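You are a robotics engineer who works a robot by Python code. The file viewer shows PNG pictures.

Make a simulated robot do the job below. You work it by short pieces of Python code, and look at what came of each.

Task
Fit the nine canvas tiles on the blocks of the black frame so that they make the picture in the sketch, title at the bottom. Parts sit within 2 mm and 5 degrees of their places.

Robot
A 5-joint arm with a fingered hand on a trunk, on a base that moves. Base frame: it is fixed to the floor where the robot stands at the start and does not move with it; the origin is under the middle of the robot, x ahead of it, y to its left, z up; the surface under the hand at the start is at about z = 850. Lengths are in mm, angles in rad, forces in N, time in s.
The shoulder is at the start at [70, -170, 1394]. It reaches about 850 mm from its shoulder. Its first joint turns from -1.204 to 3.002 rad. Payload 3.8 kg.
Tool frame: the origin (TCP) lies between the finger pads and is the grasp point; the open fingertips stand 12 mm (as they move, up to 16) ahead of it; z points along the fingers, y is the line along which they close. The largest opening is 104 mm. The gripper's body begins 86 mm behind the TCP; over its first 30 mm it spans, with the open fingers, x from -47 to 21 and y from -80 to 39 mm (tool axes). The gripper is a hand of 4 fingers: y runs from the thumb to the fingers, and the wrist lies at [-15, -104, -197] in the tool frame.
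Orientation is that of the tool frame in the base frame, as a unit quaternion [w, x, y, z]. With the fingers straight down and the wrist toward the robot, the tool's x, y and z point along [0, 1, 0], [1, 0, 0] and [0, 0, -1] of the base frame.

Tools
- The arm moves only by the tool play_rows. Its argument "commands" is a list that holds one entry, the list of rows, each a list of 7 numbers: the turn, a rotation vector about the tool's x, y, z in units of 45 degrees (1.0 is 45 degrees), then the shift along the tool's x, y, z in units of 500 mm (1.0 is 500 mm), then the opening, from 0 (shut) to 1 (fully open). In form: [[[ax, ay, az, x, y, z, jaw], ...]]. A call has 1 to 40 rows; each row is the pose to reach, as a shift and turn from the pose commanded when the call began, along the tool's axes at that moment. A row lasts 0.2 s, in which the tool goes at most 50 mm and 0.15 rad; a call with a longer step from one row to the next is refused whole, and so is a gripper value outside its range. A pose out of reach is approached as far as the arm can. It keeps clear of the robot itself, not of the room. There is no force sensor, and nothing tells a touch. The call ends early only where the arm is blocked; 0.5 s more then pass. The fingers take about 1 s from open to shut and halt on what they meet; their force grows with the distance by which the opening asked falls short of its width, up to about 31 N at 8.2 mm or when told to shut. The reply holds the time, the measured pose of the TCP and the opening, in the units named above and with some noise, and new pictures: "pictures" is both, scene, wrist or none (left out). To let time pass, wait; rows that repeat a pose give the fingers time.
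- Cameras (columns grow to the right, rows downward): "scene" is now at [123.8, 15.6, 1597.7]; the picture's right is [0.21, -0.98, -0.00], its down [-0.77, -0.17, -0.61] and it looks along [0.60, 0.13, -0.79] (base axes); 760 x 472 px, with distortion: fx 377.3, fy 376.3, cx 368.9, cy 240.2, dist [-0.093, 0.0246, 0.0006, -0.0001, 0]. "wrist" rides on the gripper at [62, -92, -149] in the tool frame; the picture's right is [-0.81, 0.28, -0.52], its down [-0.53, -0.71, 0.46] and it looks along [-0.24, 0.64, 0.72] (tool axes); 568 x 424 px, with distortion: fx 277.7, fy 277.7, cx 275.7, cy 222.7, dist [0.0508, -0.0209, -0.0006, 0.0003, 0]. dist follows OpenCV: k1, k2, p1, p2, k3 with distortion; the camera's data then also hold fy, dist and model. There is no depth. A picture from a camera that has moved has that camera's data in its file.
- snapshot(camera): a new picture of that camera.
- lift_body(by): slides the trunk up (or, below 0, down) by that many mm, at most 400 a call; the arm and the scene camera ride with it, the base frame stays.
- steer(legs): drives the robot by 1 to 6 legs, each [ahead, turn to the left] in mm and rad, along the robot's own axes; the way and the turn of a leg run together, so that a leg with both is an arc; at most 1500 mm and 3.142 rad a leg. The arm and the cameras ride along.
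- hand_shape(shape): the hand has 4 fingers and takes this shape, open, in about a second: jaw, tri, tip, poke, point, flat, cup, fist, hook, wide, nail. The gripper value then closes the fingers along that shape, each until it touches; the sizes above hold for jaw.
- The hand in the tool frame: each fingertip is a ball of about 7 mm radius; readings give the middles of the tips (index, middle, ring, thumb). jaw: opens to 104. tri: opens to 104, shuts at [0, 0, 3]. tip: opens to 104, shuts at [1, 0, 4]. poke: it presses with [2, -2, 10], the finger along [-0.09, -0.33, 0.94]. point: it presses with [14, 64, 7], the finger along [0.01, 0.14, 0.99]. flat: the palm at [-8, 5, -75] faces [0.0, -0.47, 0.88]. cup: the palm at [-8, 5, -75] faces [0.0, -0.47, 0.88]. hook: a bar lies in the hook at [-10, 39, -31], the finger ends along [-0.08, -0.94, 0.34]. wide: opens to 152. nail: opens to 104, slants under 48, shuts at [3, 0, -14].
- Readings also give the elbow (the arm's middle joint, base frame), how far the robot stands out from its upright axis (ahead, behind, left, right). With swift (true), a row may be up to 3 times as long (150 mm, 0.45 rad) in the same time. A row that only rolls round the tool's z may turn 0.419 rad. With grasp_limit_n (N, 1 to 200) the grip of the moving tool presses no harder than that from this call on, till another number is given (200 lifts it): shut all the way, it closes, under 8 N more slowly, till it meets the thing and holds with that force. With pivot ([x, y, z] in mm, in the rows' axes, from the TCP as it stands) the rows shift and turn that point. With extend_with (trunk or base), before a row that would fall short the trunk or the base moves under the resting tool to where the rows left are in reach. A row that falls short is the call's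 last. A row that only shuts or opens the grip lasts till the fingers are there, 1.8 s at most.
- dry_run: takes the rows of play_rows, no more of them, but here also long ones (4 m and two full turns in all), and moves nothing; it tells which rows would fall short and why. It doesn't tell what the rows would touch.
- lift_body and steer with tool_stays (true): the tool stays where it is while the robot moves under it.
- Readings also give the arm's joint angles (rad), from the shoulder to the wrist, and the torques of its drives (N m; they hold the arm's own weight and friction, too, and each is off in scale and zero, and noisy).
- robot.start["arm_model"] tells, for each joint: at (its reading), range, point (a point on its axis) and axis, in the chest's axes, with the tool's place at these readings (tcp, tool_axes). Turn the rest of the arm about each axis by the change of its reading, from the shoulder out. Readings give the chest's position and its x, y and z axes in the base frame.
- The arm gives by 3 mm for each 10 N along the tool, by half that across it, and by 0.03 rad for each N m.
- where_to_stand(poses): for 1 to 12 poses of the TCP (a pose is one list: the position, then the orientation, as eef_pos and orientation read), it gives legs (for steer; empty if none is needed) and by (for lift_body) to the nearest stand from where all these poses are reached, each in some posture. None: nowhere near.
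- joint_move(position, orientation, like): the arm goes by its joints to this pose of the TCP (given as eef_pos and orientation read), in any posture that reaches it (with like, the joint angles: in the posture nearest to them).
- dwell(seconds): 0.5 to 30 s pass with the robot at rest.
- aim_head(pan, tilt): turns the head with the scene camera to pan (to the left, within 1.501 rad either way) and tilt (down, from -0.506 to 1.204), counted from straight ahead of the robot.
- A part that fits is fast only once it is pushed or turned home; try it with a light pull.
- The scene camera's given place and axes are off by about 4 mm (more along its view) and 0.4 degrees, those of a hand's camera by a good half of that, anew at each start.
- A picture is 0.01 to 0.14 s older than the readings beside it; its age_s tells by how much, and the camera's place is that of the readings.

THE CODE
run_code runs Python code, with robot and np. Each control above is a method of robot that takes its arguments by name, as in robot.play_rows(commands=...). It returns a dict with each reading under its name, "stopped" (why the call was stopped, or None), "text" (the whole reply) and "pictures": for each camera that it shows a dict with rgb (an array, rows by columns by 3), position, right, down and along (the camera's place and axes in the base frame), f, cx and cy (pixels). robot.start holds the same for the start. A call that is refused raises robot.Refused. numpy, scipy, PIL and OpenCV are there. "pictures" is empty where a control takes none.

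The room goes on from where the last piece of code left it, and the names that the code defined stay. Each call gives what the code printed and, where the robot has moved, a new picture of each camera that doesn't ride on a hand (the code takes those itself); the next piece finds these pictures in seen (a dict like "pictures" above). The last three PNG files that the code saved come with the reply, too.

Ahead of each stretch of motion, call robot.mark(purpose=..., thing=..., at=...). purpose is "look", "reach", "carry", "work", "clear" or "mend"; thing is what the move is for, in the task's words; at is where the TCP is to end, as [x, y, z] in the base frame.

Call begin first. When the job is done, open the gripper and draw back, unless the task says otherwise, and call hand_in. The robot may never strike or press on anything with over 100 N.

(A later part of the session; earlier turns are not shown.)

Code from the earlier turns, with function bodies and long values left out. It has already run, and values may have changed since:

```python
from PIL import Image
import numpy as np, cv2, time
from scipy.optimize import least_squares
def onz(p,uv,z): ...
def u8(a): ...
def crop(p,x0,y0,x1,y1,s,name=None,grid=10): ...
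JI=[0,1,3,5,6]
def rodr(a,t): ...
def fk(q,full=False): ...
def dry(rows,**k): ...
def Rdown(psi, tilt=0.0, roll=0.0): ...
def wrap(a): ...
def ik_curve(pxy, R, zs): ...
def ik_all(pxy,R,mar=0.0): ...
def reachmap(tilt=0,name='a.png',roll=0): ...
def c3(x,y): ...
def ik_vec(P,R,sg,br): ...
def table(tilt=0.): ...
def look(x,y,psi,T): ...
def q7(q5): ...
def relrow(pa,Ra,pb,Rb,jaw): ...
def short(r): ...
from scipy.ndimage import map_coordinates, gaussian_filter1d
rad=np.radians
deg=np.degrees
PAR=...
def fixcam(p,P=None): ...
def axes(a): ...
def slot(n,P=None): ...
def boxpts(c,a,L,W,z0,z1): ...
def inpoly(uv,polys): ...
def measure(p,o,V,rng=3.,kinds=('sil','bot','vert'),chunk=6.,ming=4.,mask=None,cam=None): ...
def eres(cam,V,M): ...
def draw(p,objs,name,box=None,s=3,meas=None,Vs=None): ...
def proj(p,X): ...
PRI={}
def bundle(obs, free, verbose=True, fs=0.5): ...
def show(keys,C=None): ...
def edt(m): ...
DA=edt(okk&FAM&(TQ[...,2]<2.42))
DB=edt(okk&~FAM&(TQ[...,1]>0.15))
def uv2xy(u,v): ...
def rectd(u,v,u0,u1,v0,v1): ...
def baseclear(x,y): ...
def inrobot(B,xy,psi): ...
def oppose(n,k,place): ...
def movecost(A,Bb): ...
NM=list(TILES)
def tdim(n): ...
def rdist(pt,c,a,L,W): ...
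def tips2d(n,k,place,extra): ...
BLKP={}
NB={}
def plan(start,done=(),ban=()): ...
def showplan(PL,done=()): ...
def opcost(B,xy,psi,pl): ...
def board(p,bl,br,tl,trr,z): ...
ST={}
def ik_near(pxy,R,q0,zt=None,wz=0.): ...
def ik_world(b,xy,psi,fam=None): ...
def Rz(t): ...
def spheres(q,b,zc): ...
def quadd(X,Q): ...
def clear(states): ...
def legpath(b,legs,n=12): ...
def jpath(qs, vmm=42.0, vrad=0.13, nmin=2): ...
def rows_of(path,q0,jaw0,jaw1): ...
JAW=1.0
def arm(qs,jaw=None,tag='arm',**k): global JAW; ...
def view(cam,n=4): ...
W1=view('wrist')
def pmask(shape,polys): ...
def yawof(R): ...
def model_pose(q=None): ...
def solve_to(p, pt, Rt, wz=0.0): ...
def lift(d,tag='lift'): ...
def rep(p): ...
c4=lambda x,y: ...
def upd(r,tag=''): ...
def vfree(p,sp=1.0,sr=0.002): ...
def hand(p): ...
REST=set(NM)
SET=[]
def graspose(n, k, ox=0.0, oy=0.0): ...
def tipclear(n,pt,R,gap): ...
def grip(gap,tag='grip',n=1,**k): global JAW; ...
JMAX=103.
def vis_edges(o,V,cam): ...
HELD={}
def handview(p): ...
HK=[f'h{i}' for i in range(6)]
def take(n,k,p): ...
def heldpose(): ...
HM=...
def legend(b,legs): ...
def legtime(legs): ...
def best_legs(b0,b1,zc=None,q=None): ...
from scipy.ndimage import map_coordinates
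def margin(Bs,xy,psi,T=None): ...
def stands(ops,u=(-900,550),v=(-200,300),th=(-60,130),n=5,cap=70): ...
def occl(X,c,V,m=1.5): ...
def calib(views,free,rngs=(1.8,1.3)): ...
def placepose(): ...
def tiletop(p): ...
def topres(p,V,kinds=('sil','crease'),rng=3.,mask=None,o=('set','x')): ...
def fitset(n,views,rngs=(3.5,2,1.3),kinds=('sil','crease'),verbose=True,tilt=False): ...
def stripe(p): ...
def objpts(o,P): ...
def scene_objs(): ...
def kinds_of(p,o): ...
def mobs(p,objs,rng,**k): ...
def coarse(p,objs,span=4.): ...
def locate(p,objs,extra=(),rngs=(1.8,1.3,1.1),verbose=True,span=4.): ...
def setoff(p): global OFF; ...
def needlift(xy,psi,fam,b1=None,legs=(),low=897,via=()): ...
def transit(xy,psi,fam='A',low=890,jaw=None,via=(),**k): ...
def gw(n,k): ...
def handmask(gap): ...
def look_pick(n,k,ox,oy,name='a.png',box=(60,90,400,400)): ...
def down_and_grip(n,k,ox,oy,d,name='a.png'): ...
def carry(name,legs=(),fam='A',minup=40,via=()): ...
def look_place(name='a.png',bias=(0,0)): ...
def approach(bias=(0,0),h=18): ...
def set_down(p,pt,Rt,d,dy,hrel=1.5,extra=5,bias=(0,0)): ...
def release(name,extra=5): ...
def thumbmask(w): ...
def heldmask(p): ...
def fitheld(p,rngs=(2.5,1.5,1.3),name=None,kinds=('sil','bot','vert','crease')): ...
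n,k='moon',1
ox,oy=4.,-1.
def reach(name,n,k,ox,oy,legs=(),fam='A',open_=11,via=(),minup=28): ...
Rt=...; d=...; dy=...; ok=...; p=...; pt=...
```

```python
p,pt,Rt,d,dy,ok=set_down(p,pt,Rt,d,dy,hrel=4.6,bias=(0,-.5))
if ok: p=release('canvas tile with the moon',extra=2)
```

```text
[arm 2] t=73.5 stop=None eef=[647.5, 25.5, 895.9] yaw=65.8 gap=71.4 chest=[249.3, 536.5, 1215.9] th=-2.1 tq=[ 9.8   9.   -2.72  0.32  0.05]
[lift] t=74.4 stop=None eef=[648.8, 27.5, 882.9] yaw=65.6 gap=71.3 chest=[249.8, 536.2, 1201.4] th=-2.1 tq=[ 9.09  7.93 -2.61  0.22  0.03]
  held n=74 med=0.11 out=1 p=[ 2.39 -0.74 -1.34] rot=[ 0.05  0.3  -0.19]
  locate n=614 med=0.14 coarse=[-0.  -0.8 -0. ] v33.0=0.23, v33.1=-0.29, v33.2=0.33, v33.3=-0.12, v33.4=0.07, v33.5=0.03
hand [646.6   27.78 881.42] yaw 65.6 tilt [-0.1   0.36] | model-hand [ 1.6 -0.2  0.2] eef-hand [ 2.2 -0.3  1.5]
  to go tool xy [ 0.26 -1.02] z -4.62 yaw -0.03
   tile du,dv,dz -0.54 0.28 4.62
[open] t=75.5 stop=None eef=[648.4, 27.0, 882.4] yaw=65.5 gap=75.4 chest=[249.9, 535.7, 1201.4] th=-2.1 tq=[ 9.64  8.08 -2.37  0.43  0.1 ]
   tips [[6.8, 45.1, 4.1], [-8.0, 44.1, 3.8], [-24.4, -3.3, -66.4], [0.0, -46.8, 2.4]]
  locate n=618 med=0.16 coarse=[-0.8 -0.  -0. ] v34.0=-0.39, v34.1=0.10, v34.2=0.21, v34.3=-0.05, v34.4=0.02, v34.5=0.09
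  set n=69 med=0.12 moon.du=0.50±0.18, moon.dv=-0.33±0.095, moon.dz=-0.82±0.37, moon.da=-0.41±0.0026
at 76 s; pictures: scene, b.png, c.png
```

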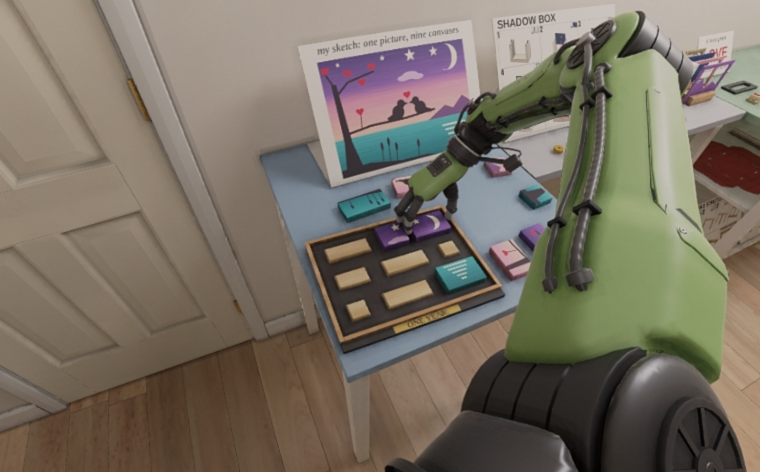

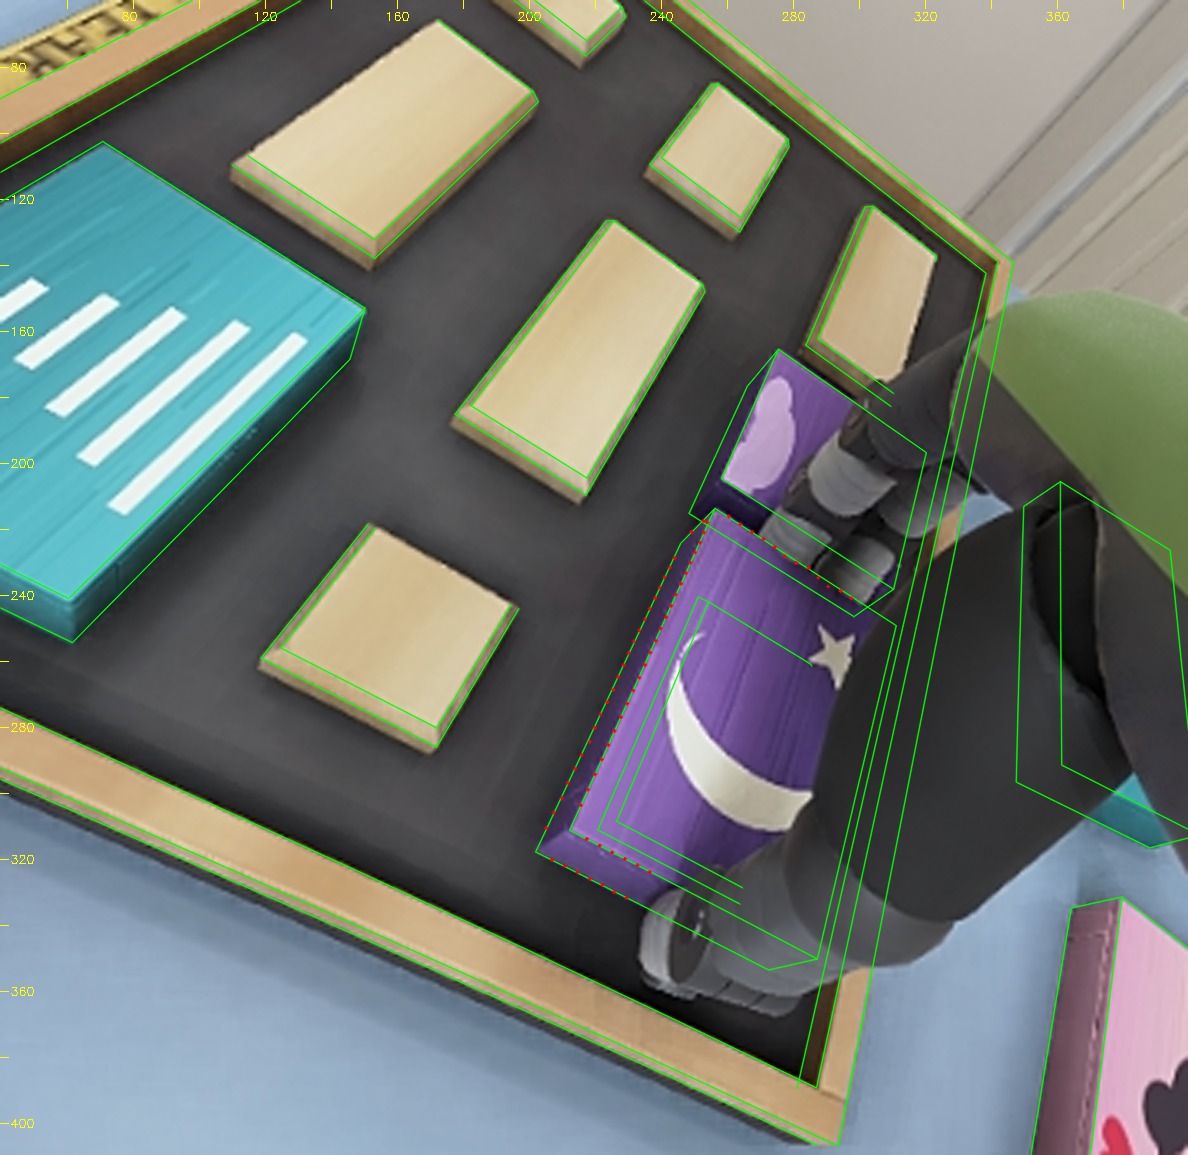

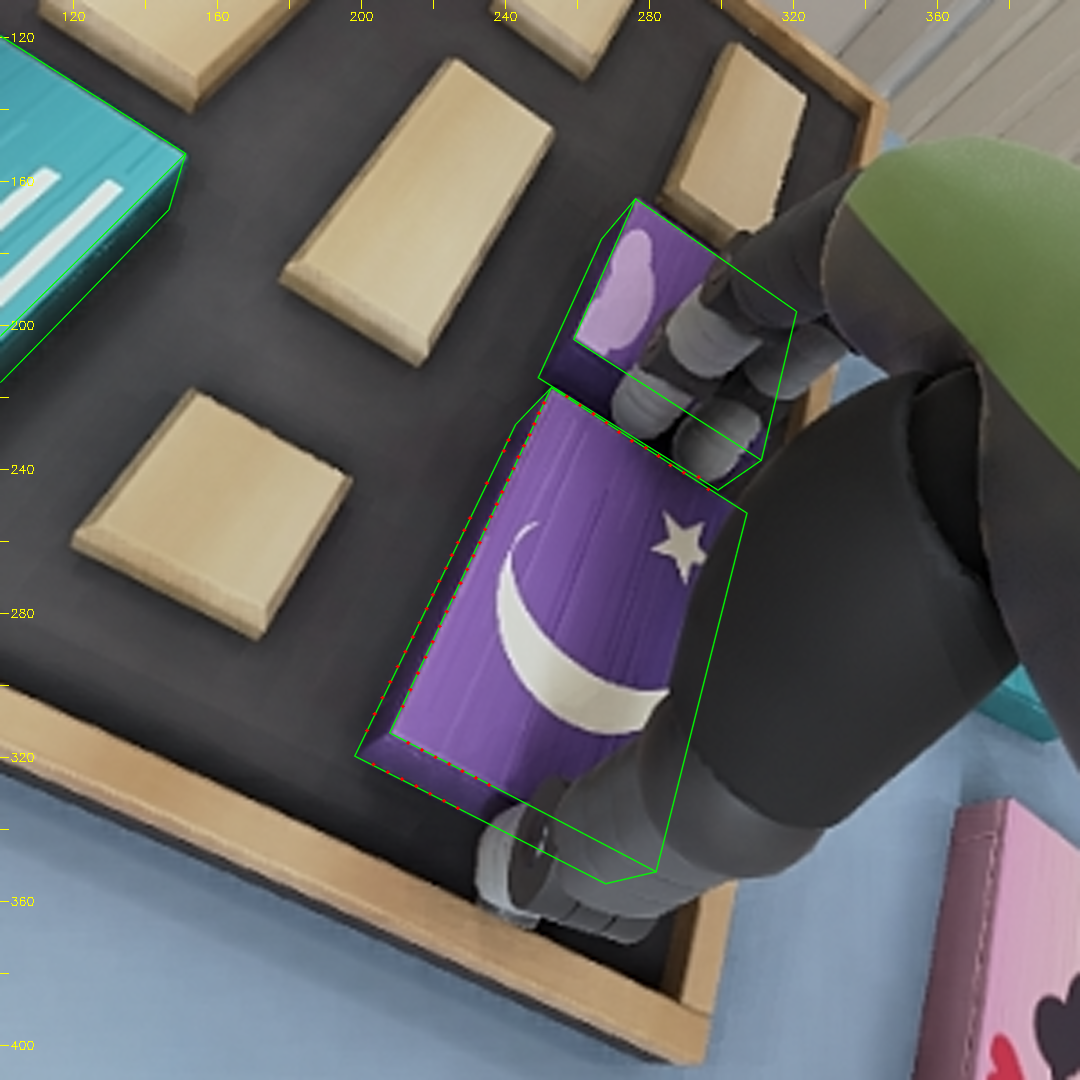

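```python
U,V,TH=np.meshgrid(np.arange(-900,551,50.),np.arange(-160,301,40.),np.arange(-62,141,6.),indexing='ij')
B=np.c_[uv2xy(U.ravel(),V.ravel()),rad(TH.ravel())]; B=B[baseclear(B[:,0],B[:,1])>=0]; B=np.vstack([ST['b'],B])
def opcost(B,xy,psi,pl):
    a_=margin(B,xy,psi,DA); b_=margin(B,xy,psi,DB)
    return np.where(a_>=28,np.maximum(0,50-a_)*(0.1 if pl else .05),np.where(b_>=22,(9 if pl else 5)+np.maximum(0,40-b_)*0.15,np.inf))
OC={(n,k,pl):opcost(B,*oppose(n,k,pl),pl) for n in REST for k in range(4) for pl in(0,1)}
use=np.any([np.isfinite(v) for v in OC.values()],0); use[0]=True; B=B[use]; OC={k:v[use] for k,v in OC.items()}; MC=movecost(B,B); print(len(B))
for n in NM:
    for k in range(4):
        th,fi=tips2d(n,k,0,4); BLKP[n,k]=[m for m in REST if m!=n and min(rdist(t,(PAR[m+'.x'],PAR[m+'.y']),PAR[m+'.a'],*tdim(m)) for t in th+fi[:2])<9.5]
        th,fi=tips2d(n,k,1,1); NB[n,k]=[[m for m in NM if m!=n and min(rdist(t,slot(m),PAR['fa'],*tdim(m)) for t in ts)<8] for ts in(th,fi[:2])]
PL=plan(ST['b'],done=SET); showplan(PL,SET)
```

```text
2746
cost 62.27036026892509
root   k1 nb[[], []]
     pick  u,v,th=(-590,38,-2) in robot (314,-746,-16) A45 B0 z-343
     place u,v,th=(-590,38,-2) in robot (363,-266,68) A75 B0 z-356
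hearts k0 nb[[], []]
     pick  u,v,th=(-400,-160,16) in robot (289,-639,54) A28 B0 z-331
     place u,v,th=(-750,160,-8) in robot (351,-415,-16) A50 B0 z-432
reeds  k2 nb[[], []]
     pick  u,v,th=(-750,160,-8) in robot (437,-516,-10) A79 B0 z-398
     place u,v,th=(-100,40,46) in robot (411,-289,110) A28 B0 z-281
birds  k1 nb[[], []]
     pick  u,v,th=(-100,40,46) in robot (369,-582,-167) A0 B35 z-489
     place u,v,th=(-100,40,46) in robot (410,-358,20) A115 B0 z-383
mount  k1 nb[[], ['birds']]
     pick  u,v,th=(350,0,58) in robot (476,-624,-90) A0 B43 z-467
     place u,v,th=(200,40,58) in robot (532,-392,8) A67 B0 z-291
trunk  k1 nb[['birds'], []]
     pick  u,v,th=(200,40,58) in robot (422,-345,99) A45 B0 z-308
     place u,v,th=(150,40,76) in robot (525,-565,-10) A56 B0 z-318
at 76 s; pictures: none, as the robot has not moved
```

```python
n,k,ox,oy='root',1,2.,-1.
print(tipclear(n,*graspose(n,k,ox,oy),62))
qa=ik_world(ST['b'],*oppose(n,k,0),'A'); qb=ik_world(ST['b'],*oppose(n,k,1),'A')
print(qa[JI].round(2),qb[JI].round(2),short(dry(rows_of(jpath([ST['q'],qa])+jpath([qa,qb]),ST['q'],JAW,JAW))))
p,pt,Rt,d,good,dy=reach('canvas tile with the foot of the tree',n,k,ox,oy,open_=12)
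for m in ('cloud','moon'): fitset(m,[p],rngs=(1.8,1.2),kinds=('sil','crease','bot')) if len(dict(p['obs'])[('set',m)])>10 else None
```

```text
({}, 192.9)
[-0.95  1.61  0.77  0.63  1.84] [-0.91  2.08  2.07  0.19  1.1 ] every row is in reach
[lift] t=76.9 stop=None eef=[647.4, 27.7, 945.8] yaw=65.5 gap=76.6 chest=[250.5, 536.4, 1265.5] th=-2.1 tq=[10.14  8.66 -2.8   0.39  0.08]
  transit [-0.95  1.62  0.75  0.65  1.85] TZ -345.0 margin [46.] {'sketch': 138.0, 'box': 170.0, 'low': 899.0, 'base': 13.0}
[arm 13] t=79.9 stop=None eef=[535.5, -225.1, 922.1] yaw=-18.0 gap=62.3 chest=[249.0, 536.9, 1265.7] th=-2.1 tq=[ 3.3  11.31 -3.42 -0.22  0.02]
  locate n=124 med=0.12 coarse=[-0.   0.8 -0.8] v35.0=0.56, v35.1=0.92, v35.2=-1.17, v35.3=0.06, v35.4=0.03, v35.5=-0.04, root.x=537.14, root.y=-221.90, root.a=-107.49
hand [ 534.75 -224.36  921.58] yaw -18.06 tilt [0.18 0.04] | model-hand [ 0.6  0.1 -0.2] eef-hand [ 0.8 -0.7  0.5]
  tile edges 24/28 moved [ 0.55 -0.34] to go tool xy [1.09 2.53] z -54.13 yaw 0.57
at 80 s; pictures: scene, a.png
```

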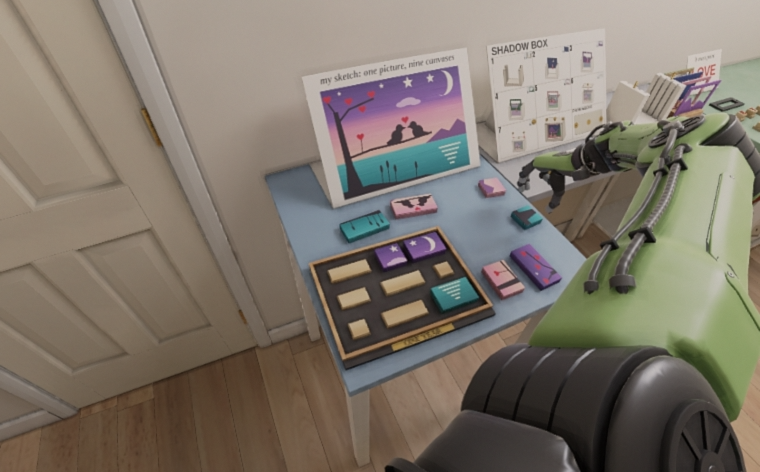

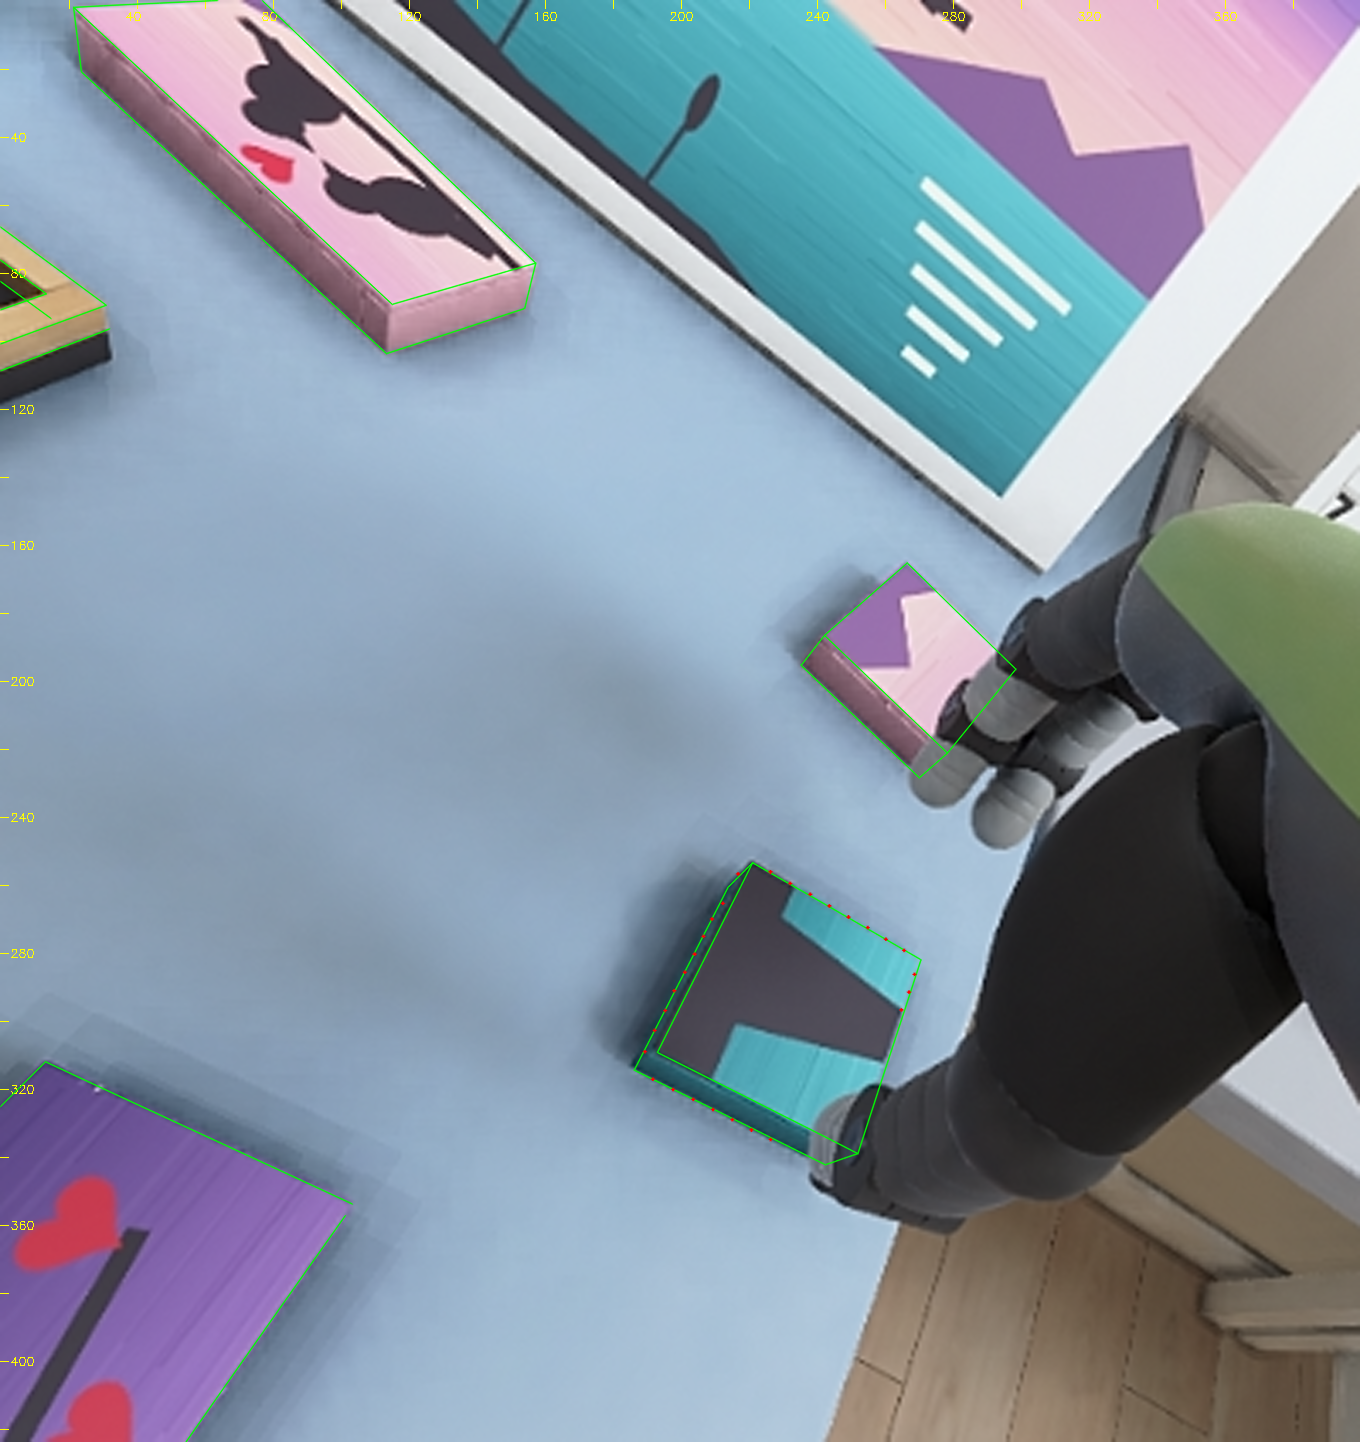

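```python
p=down_and_grip(n,k,ox,oy,d)
if p:
    p2=view('wrist'); fitheld(p2,name='b.png')
    carry('canvas tile with the foot of the tree')
    p,pt,Rt,d,dy,ok=approach(); print(ok)
```

```text
[lift] t=81.2 stop=None eef=[535.5, -224.1, 868.9] yaw=-18.0 gap=62.3 chest=[250.3, 536.5, 1215.3] th=-2.1 tq=[ 4.37 10.71 -3.44 -0.22 -0.03]
  locate n=94 med=0.13 coarse=[ 0.8  0.8 -0. ] v36.0=1.05, v36.1=0.48, v36.2=-0.23, v36.3=0.04, v36.4=-0.01, v36.5=-0.04, root.x=536.32, root.y=-222.52, root.a=-109.23
hand [ 534.98 -223.54  867.95] yaw -18.1 tilt [ 0.18 -0.3 ] | model-hand [ 1.8 -0.5  0.9] eef-hand [ 0.5 -0.6  0.9]
  tile edges 14/16 moved [-0.82 -0.62] to go tool xy [-0.63  1.91] z -0.5 yaw -1.12
[grip] t=82.5 stop=None eef=[535.0, -225.0, 868.0] yaw=-18.0 gap=44.1 chest=[250.4, 536.1, 1215.3] th=-2.1 tq=[ 3.95 10.98 -3.65 -0.17  0.03]
   tips [[9.1, 30.0, 3.4], [-9.2, 29.6, 2.0], [-25.2, -6.7, -59.7], [-0.1, -30.9, 2.3]]
  held n=35 med=0.16 out=2 p=[-0.13  0.03 -0.58] rot=[-0.2   0.07 -0.6 ]
[lift] t=84.0 stop=None eef=[535.7, -223.9, 947.6] yaw=-18.4 gap=45.9 chest=[250.0, 536.1, 1295.9] th=-2.1 tq=[ 4.41 11.6  -3.59 -0.15  0.06]
  transit [-0.91  2.09  2.07  0.21  1.1 ] TZ -357.0 margin [78.] {'sketch': 129.0, 'box': 181.0, 'low': 898.0, 'base': 13.0}
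[arm 15] t=87.5 stop=None eef=[606.7, 257.8, 937.6] yaw=66.8 gap=45.8 chest=[249.5, 537.8, 1294.2] th=-2.1 tq=[9.42 5.94 0.6  0.39 0.07]
  held n=35 med=0.11 out=1 p=[-0.65 -0.38 -0.38] rot=[-0.41  0.12 -0.98]
  locate n=185 med=0.09 coarse=[-0.8 -1.6  0.8] v38.0=-1.14, v38.1=-1.86, v38.2=0.32, v38.3=-0.10, v38.4=-0.06, v38.5=0.04
hand [603.56 256.42 938.13] yaw 66.74 tilt [0.13 0.18] | model-hand [1.7 2.1 0.2] eef-hand [ 3.1  1.4 -0.5]
  to go tool xy [0.69 0.38] z -60.36 yaw -0.55
[lift] t=88.6 stop=None eef=[605.2, 257.6, 894.9] yaw=66.8 gap=45.9 chest=[250.2, 537.4, 1252.2] th=-2.1 tq=[ 8.71  6.19  0.07  0.25 -0.01]
  held n=35 med=0.14 out=1 p=[-0.47 -0.35 -0.47] rot=[-0.46  0.12 -1.  ]
  locate n=156 med=0.12 coarse=[-0.  -3.2 -0.8] v39.0=0.12, v39.1=-2.66, v39.2=-0.39, v39.3=-0.09, v39.4=0.04, v39.5=0.02
hand [603.4  256.98 895.87] yaw 66.75 tilt [0.09 0.2 ] | model-hand [2.8 1.1 0.7] eef-hand [ 1.8  0.6 -1. ]
  to go tool xy [ 0.14 -0.12] z -18.19 yaw -0.57
True
at 89 s; pictures: scene, b.png, a.png
```

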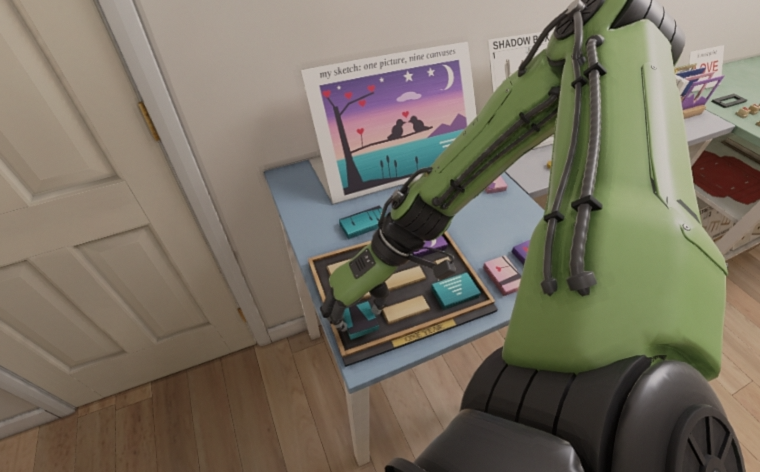

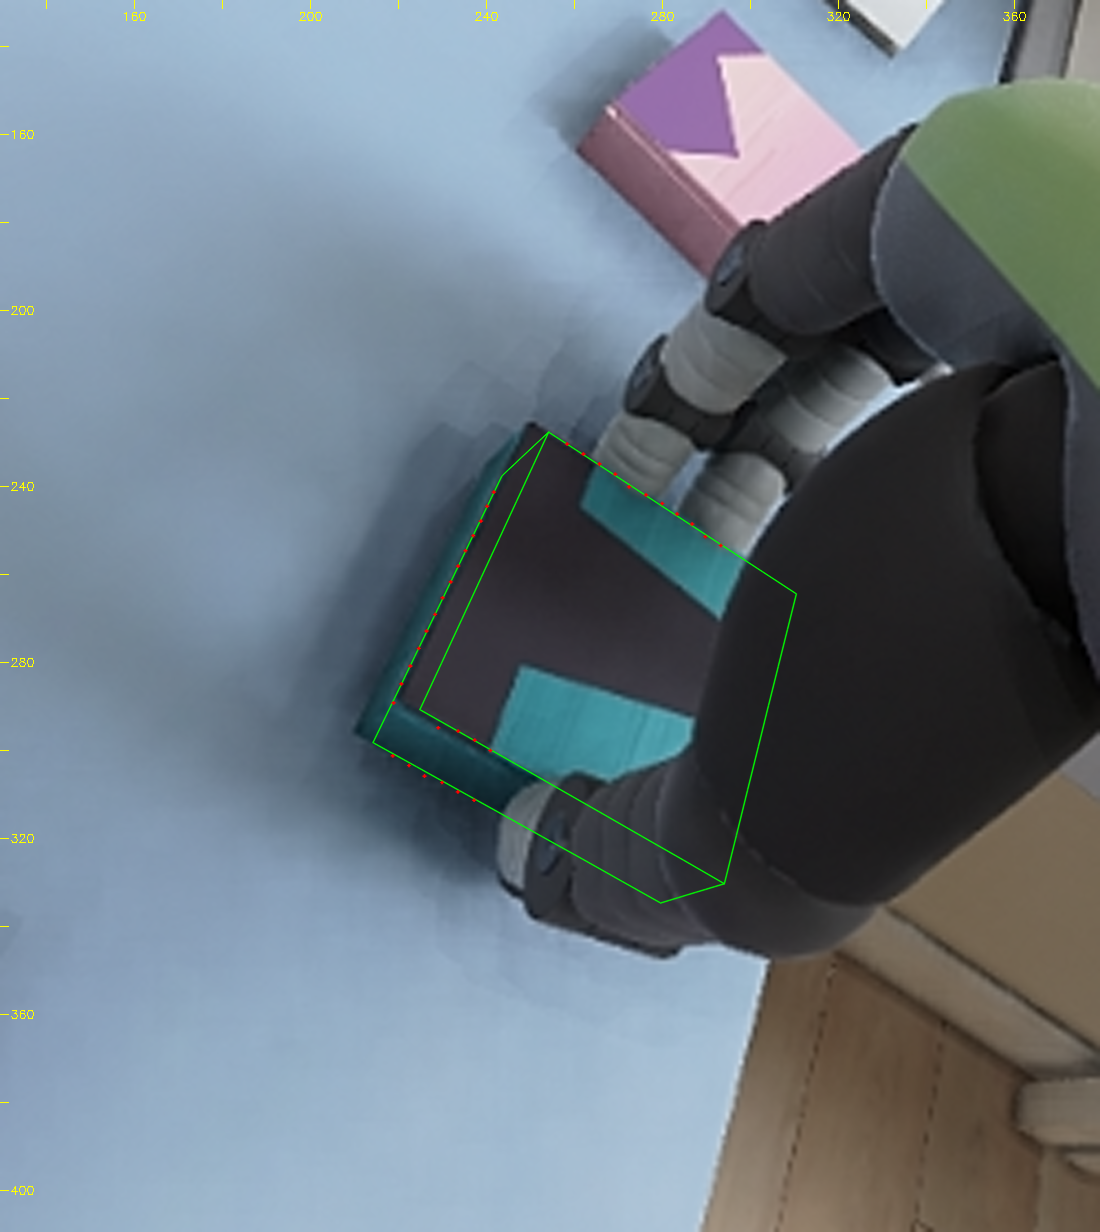

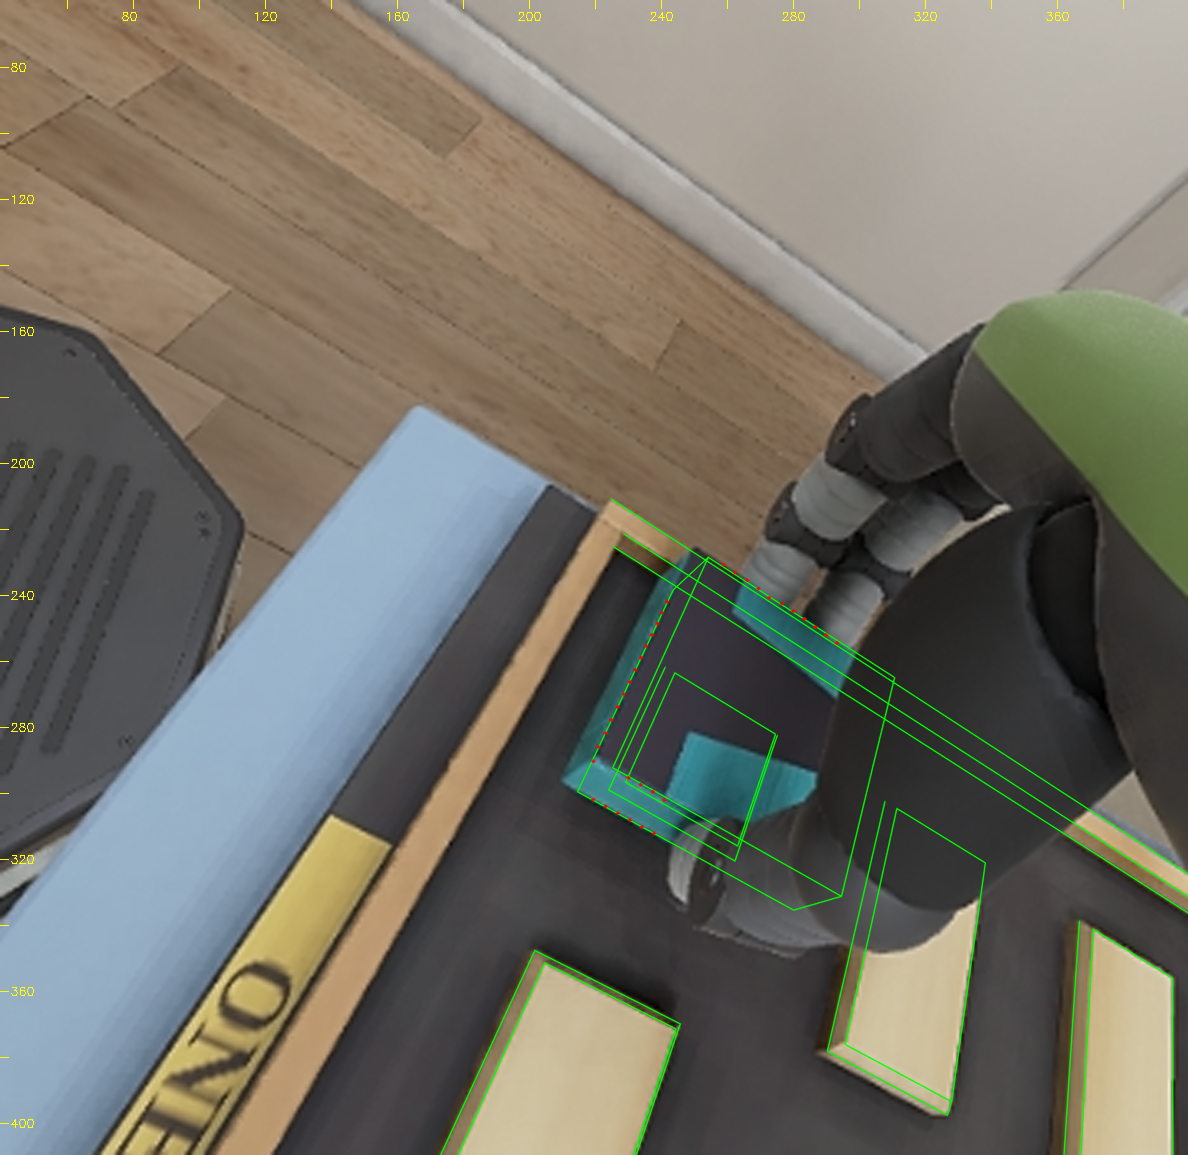

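```python
def tclip(cam,A,Bq,H,Wd,m):
    t=np.linspace(0,1,81); X=A+t[:,None]*(Bq-A); uv=proj(cam,X); Y=(X-cam['position'])@np.array([cam['right'],cam['down'],cam['along']]).T
    ok=(Y[:,2]>40)&((Y[:,0]**2+Y[:,1]**2)<2.1*Y[:,2]**2)&(uv.min(1)>m)&(uv[:,0]<Wd-m-1)&(uv[:,1]<H-m-1)
    return (t[ok][0],t[ok][-1]) if ok.sum()>3 else None
def measure(p,o,V,rng=3.,kinds=('sil','bot','vert'),chunk=6.,ming=4.,mask=None,cam=None):
    cam=cam or fixcam(p); out=[]; H,Wd=p['rgb'].shape[:2]; ss=np.arange(-rng-2,rng+2.01,.25)
    for i,j,k in vis_edges(o,V,cam['position']):
        if k not in kinds: continue
        tc=tclip(cam,V[i],V[j],H,Wd,rng+3)
        if tc is None: continue
        a_,b_=proj(cam,V[i]+np.array(tc)[:,None]*(V[j]-V[i])); ln=np.linalg.norm(b_-a_)
        if ln<6: continue
        t0=max(2.5/ln,0.03); nch=max(1,int(ln*(1-2*t0)/chunk)); ed=tc[0]+(tc[1]-tc[0])*np.linspace(t0,1-t0,nch+1)
        for c in range(nch):
            ts=np.linspace(ed[c],ed[c+1],7); uv=proj(cam,V[i]+ts[:,None]*(V[j]-V[i])); d=uv[-1]-uv[0]; d/=np.linalg.norm(d); nr=np.array([-d[1],d[0]])
            if mask is not None and mask[np.rint(uv[:,1]).astype(int),np.rint(uv[:,0]).astype(int)].any(): continue
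            G=uv[:,None,:]+ss[None,:,None]*nr
            pr=np.stack([map_coordinates(p['rgb'][...,ch],[G[...,1],G[...,0]],order=1).mean(0) for ch in range(3)],-1)
            g=np.linalg.norm(gaussian_filter1d(pr,2.2,axis=0,order=1,mode='nearest'),axis=1)*4
            cand=[m for m in range(1,len(ss)-1) if abs(ss[m])<=rng and g[m]>=g[m-1] and g[m]>g[m+1] and g[m]>ming]
            if not cand: continue
            m=max(cand,key=lambda m:g[m]*np.exp(-.5*(ss[m]/(rng*.8))**2))
            off=ss[m]+.25*.5*(g[m-1]-g[m+1])/(g[m-1]-2*g[m]+g[m+1])
            out.append((i,j,ts[3],*(uv[3]+off*nr),*nr,g[m]))
    return np.array(out).reshape(-1,8)
def draw(p,objs,name,box=None,s=3,meas=None,Vs=None):
    cam=fixcam(p); H,Wd=p['rgb'].shape[:2]; x0,y0,x1,y1=box or (0,0,Wd,H); im=crop(p,x0,y0,x1,y1,s,grid=20)
    f=lambda uv:np.rint(((uv-[x0,y0])+.5)*s*8-4).astype(np.int32)
    for o,V in [(o,objpts(o,PAR)) for o in objs]+(Vs or []):
        for i,j,k in vis_edges(o,V,cam['position']):
            tc=tclip(cam,V[i],V[j],H,Wd,-5)
            if tc: cv2.polylines(im,[f(proj(cam,V[i]+np.linspace(*tc,12)[:,None]*(V[j]-V[i])))],False,(255,255,0) if o[0]=='held' else (0,255,0),1,cv2.LINE_AA,3)
    for M in meas or []:
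        for m in M: cv2.circle(im,tuple(int(v) for v in f(m[3:5])),12,(255,0,0),-1,cv2.LINE_AA,3)
    if name: Image.fromarray(im).save(name)
    return im
def coarse_box(p,cam,o,V,mask,ex,ey,ez,span=5.,zs=(0,),angs=(-.03,0,.03)):
    g=cv2.GaussianBlur(p['rgb'].astype(np.float32),(0,0),.7); gx=cv2.Sobel(g,cv2.CV_32F,1,0)/8; gy=cv2.Sobel(g,cv2.CV_32F,0,1)/8; Xs=[];Ns=[]
    for i,j,k in vis_edges(o,V,cam['position']):
        X=V[i]+np.linspace(.06,.94,max(3,int(np.linalg.norm(V[i]-V[j])/2)))[:,None]*(V[j]-V[i]); uv=proj(cam,X); t=proj(cam,X+(V[j]-V[i])*1e-3)-uv
        ok=(uv.min(1)>10)&(uv[:,0]<557)&(uv[:,1]<413); ok[ok]=~mask[uv[ok,1].round().astype(int),uv[ok,0].round().astype(int)]
        t=t[ok]/np.linalg.norm(t[ok],axis=1,keepdims=True); Xs.append(X[ok]); Ns.append(np.c_[-t[:,1],t[:,0]])
    X=np.vstack(Xs); N=np.vstack(Ns); a=np.arange(-span,span+.1,.4); D=np.stack(np.meshgrid(a,a,zs,angs,indexing='ij'),-1).reshape(-1,4); c=V.mean(0)
    Y=X[None]+(D[:,:3]@np.array([ex,ey,ez]))[:,None]+D[:,3,None,None]*np.cross(ez,X-c)[None]
    uv=proj(cam,Y).astype(np.float32); G=cv2.remap(gx,uv[...,0],uv[...,1],cv2.INTER_LINEAR)*N[None,:,:1]+cv2.remap(gy,uv[...,0],uv[...,1],cv2.INTER_LINEAR)*N[None,:,1:]
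    sc=np.sqrt(np.linalg.norm(G,axis=-1)).mean(1); return D[sc.argmax()]
_fitheld=fitheld
def fitheld(p,rngs=None,name=None,**k):
    h=handview(p); o=('held',HELD['n']); d=coarse_box(p,fixcam(h),o,objpts(o,PAR),HM[HELD['w']],*np.eye(3))
    PAR['h0']+=d[0]; PAR['h1']+=d[1]; PAR['h5']+=d[3]
    if np.hypot(*d[:2])>1.5: print('  coarse held jump',d.round(2))
    return _fitheld(p,(1.6,1.3,1.2),name,**k)
_locate=locate
def locate(p,objs,extra=(),**k):
    t=[e[:-2] for e in extra if e.endswith('.x')]
    if t:
        n=t[0]; o=('tile',n); _locate(p,[x for x in objs if x!=o],verbose=False) if len(objs)>1 else None
        d=coarse_box(p,fixcam(p),o,objpts(o,PAR),p['mask'],*np.eye(3),span=3.2); PAR[n+'.x']+=d[0]; PAR[n+'.y']+=d[1]; PAR[n+'.a']+=d[3]
    return _locate(p,objs,extra,**k)
def relook(p,name='a.png',bias=(0,0)):
    M=fitheld(p); p['hmask']=HM[HELD['w']]; p['mask']=heldmask(p); ne,med=locate(p,scene_objs()); rep(p); setoff(p)
    pt,Rt=placepose(); pt=pt+Rt@np.r_[bias,0]; ph,Rh=hand(p); d=pt-ph; dy=deg(wrap(yawof(Rt)-yawof(Rh))); print('  to go tool xy',(Rh.T@np.r_[d[:2],0])[:2].round(2),'z',d[2].round(2),'yaw',dy.round(2))
    if name:
        V=objpts(('held',HELD['n']),PAR)@Rh.T+ph
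        draw(p,p['objs'],name,(40,60,400,424),s=3.3,Vs=[(('held',HELD['n']),V)],meas=[M])
    e=eres(fixcam(handview(p)),objpts(('held',HELD['n']),PAR),M)
    ok=ne>120 and med<.22 and (np.abs(e)<.6).sum()>20 and (np.abs(e)<.6).mean()>.7
    return p,pt,Rt,d,dy,ok
def look_place(name='a.png',bias=(0,0)): return relook(view('wrist'),name,bias)
p,pt,Rt,d,dy,ok=relook(p)
```

```text
coarse held jump [3.8 0.2 0.  0. ]
  held n=58 med=0.09 out=0 p=[ 3.38 -0.32 -0.48] rot=[-0.51  0.34 -1.04]
  locate n=177 med=0.08 coarse=[-0.  -3.2 -0.8] v39.0=0.04, v39.1=-2.61, v39.2=-0.49, v39.3=-0.08, v39.4=0.01, v39.5=-0.01
hand [603.44 256.99 895.83] yaw 66.72 tilt [0.13 0.21] | model-hand [2.7 1.1 0.7] eef-hand [ 1.8  0.6 -0.9]
  to go tool xy [-3.72 -0.22] z -18.16 yaw -0.59
at 89 s; pictures: a.png
```

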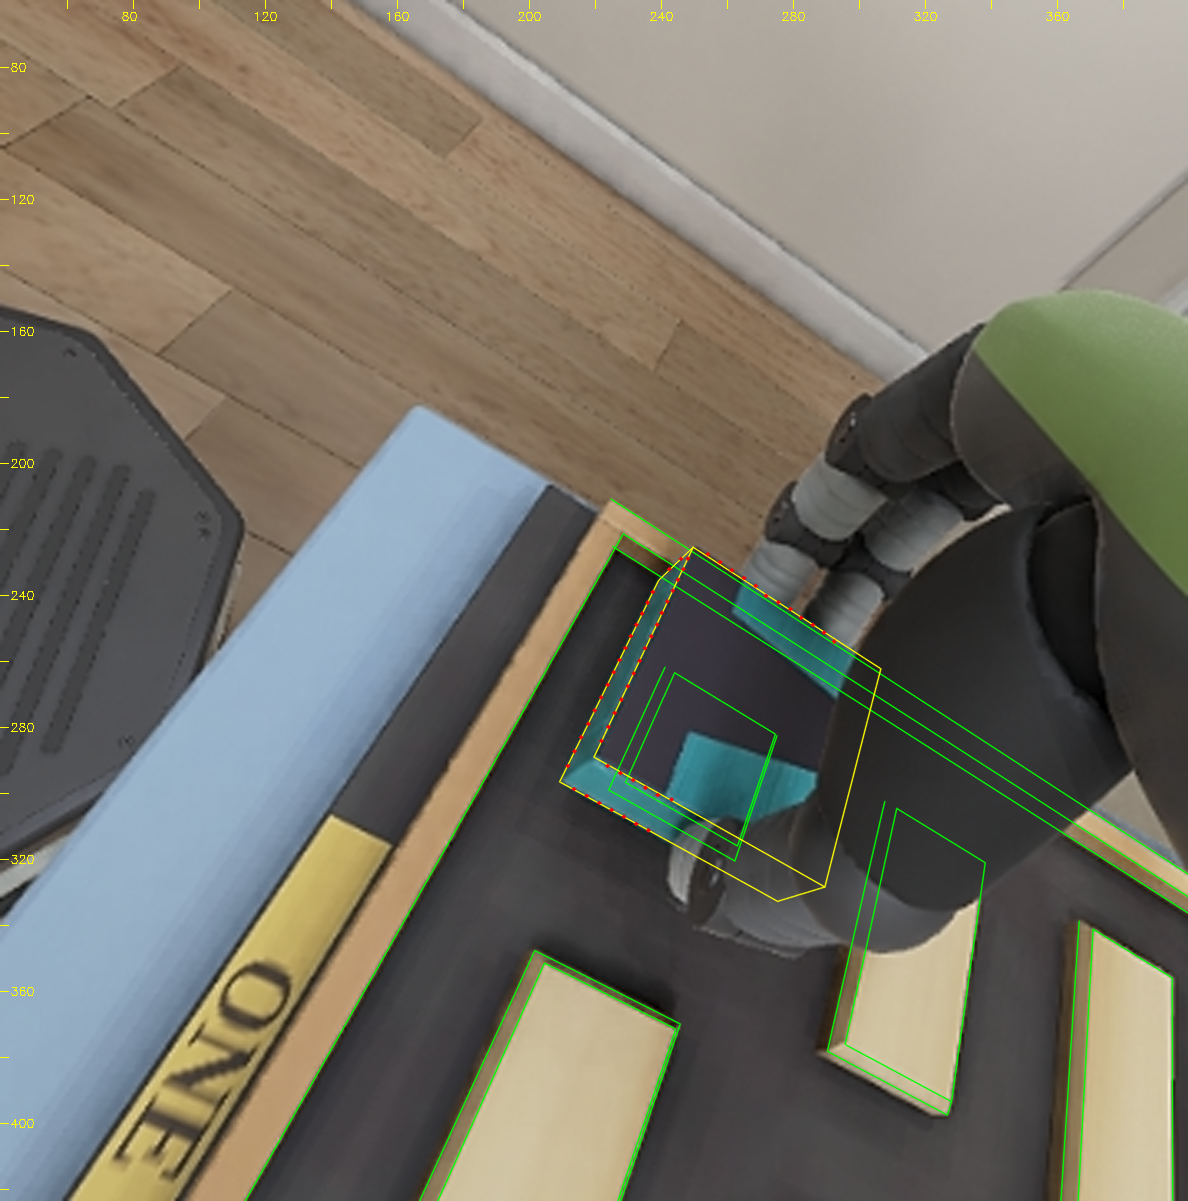

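```python
p,pt,Rt,d,dy,ok=set_down(p,pt,Rt,d,dy,hrel=2)
if ok: p=release('canvas tile with the foot of the tree',extra=4)
```

```text
[arm 2] t=89.3 stop=None eef=[608.3, 254.9, 897.1] yaw=66.2 gap=45.9 chest=[250.5, 537.3, 1252.3] th=-2.1 tq=[9.61 7.03 0.   0.39 0.06]
[lift] t=90.1 stop=None eef=[607.4, 255.7, 878.1] yaw=66.2 gap=45.8 chest=[249.0, 537.0, 1232.3] th=-2.1 tq=[9.76 7.35 0.36 0.35 0.11]
  held n=54 med=0.13 out=2 p=[ 3.46 -0.09 -0.6 ] rot=[-0.54 -0.19 -0.91]
  locate n=157 med=0.06 coarse=[-0.8 -1.6  0.8] v40.0=-0.94, v40.1=-1.56, v40.2=0.63, v40.3=-0.07, v40.4=-0.02, v40.5=0.02
hand [606.51 255.21 878.77] yaw 66.17 tilt [-0.31 -0.16] | model-hand [ 0.9  1.4 -0.8] eef-hand [ 0.9  0.5 -0.7]
  to go tool xy [-0.18 -0.03] z -1.23 yaw 0.09
   tile du,dv,dz 0.01 -0.17 1.24
[open] t=91.4 stop=None eef=[607.1, 255.6, 878.5] yaw=66.2 gap=53.8 chest=[248.8, 537.0, 1232.8] th=-2.1 tq=[8.82 7.12 0.1  0.34 0.02]
   tips [[9.9, 34.0, 4.2], [-8.3, 35.4, 3.9], [-24.4, -7.4, -57.6], [-0.2, -34.9, 2.1]]
  locate n=156 med=0.06 coarse=[-0.8 -1.6  0.8] v41.0=-0.93, v41.1=-1.56, v41.2=0.70, v41.3=-0.06, v41.4=-0.02, v41.5=0.01
  set n=53 med=0.14 root.du=0.46±0.3, root.dv=-0.10±0.12, root.dz=-0.58±0.51, root.da=0.12±0.005
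at 91 s; pictures: scene, b.png, c.png
```

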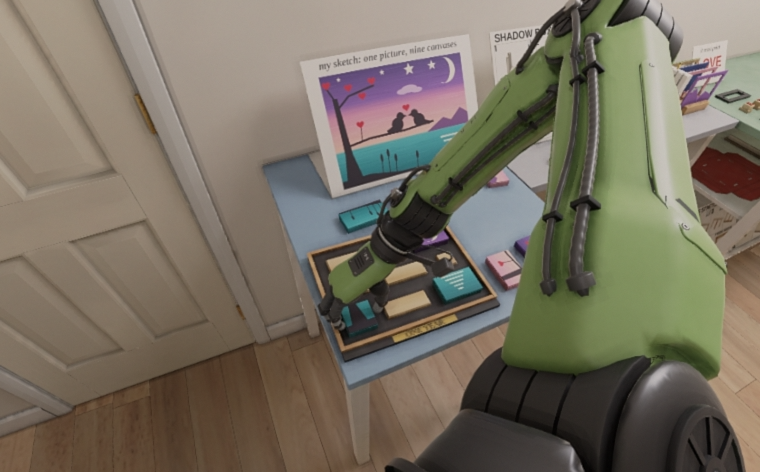

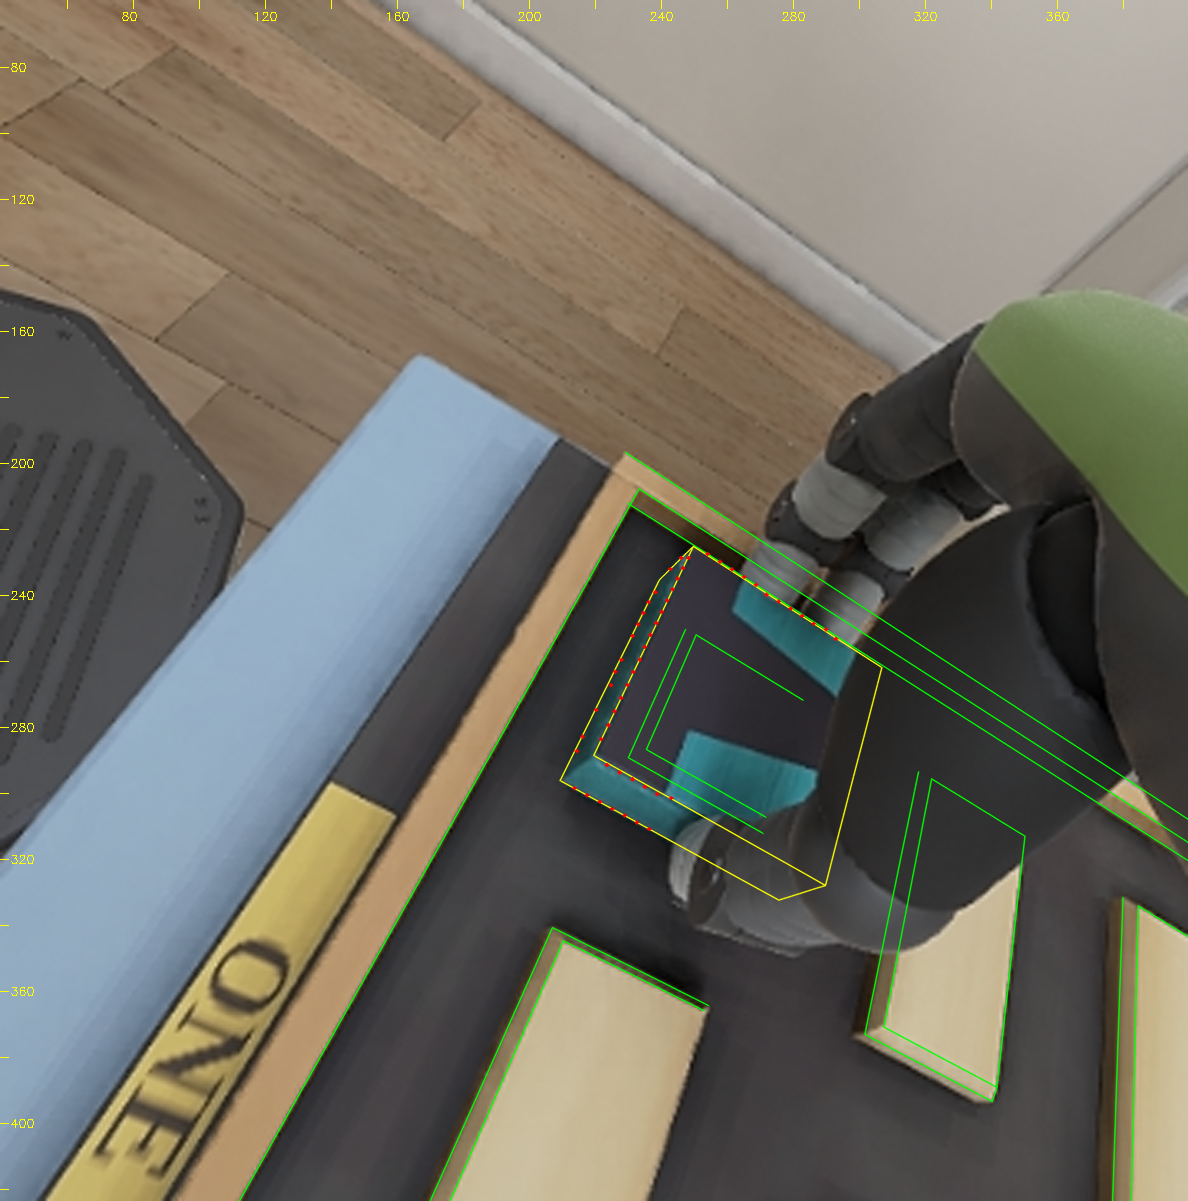

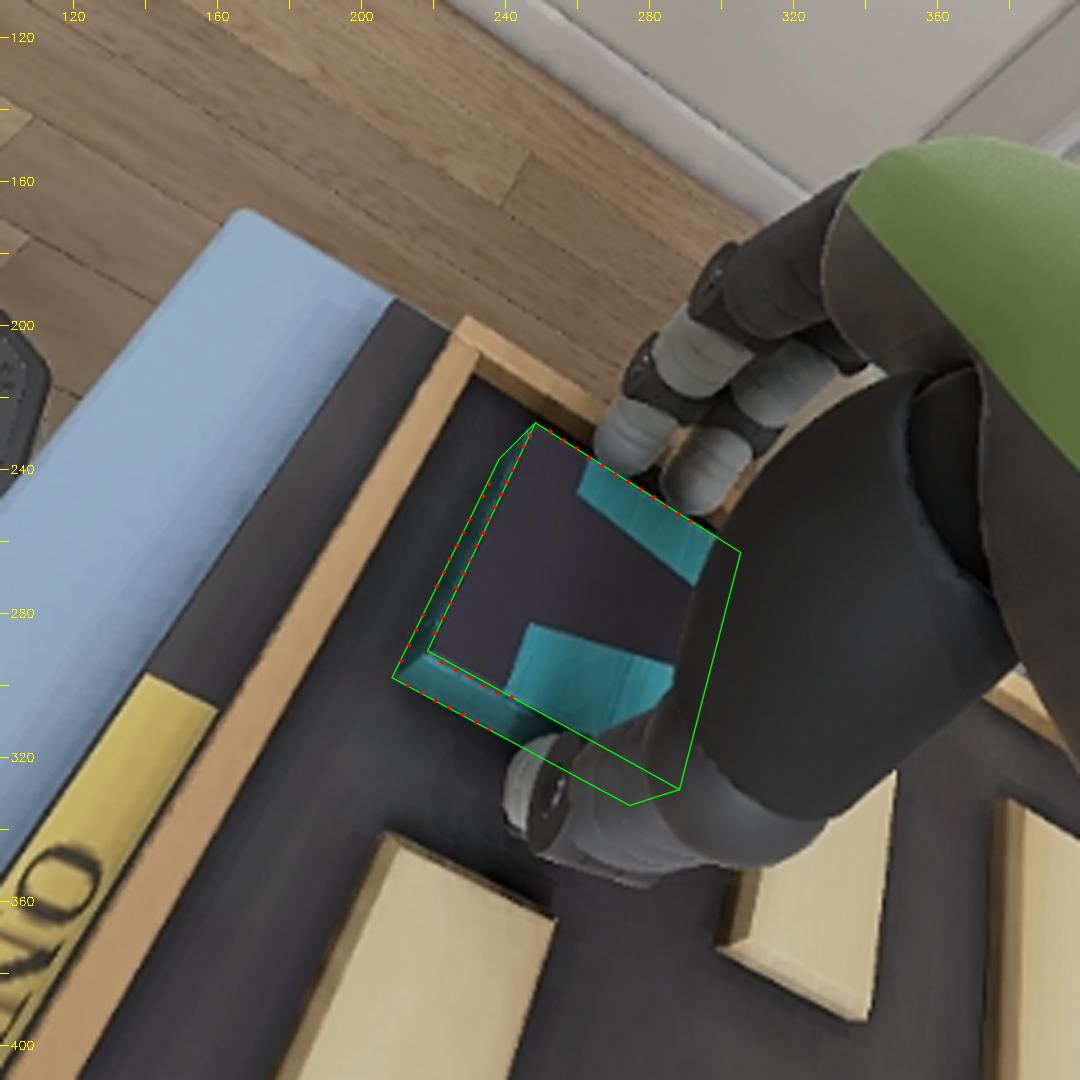

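```python
cam=fixcam(p); cc=lambda x,y:(40+x/3.3-.5,60+y/3.3-.5)
for z in (100,200,250,300,350):
    X=onz(cam,[cc(85,315),cc(245,505),cc(215,615),cc(0,835)],z); print(z,((X-np.r_[ST['b'][:2],0])@Rz(ST['b'][2]))[:,:2].round(0).tolist())
crop(p,0,0,300,424,3,'a.png');
```

```text
100 [[65.0, 354.0], [240.0, 183.0], [242.0, 63.0], [149.0, -141.0]]
200 [[88.0, 280.0], [244.0, 127.0], [246.0, 20.0], [163.0, -162.0]]
250 [[100.0, 243.0], [246.0, 100.0], [248.0, -1.0], [170.0, -172.0]]
300 [[111.0, 207.0], [248.0, 72.0], [250.0, -22.0], [177.0, -182.0]]
350 [[122.0, 170.0], [250.0, 45.0], [252.0, -43.0], [184.0, -192.0]]
at 91 s; pictures: a.png
```

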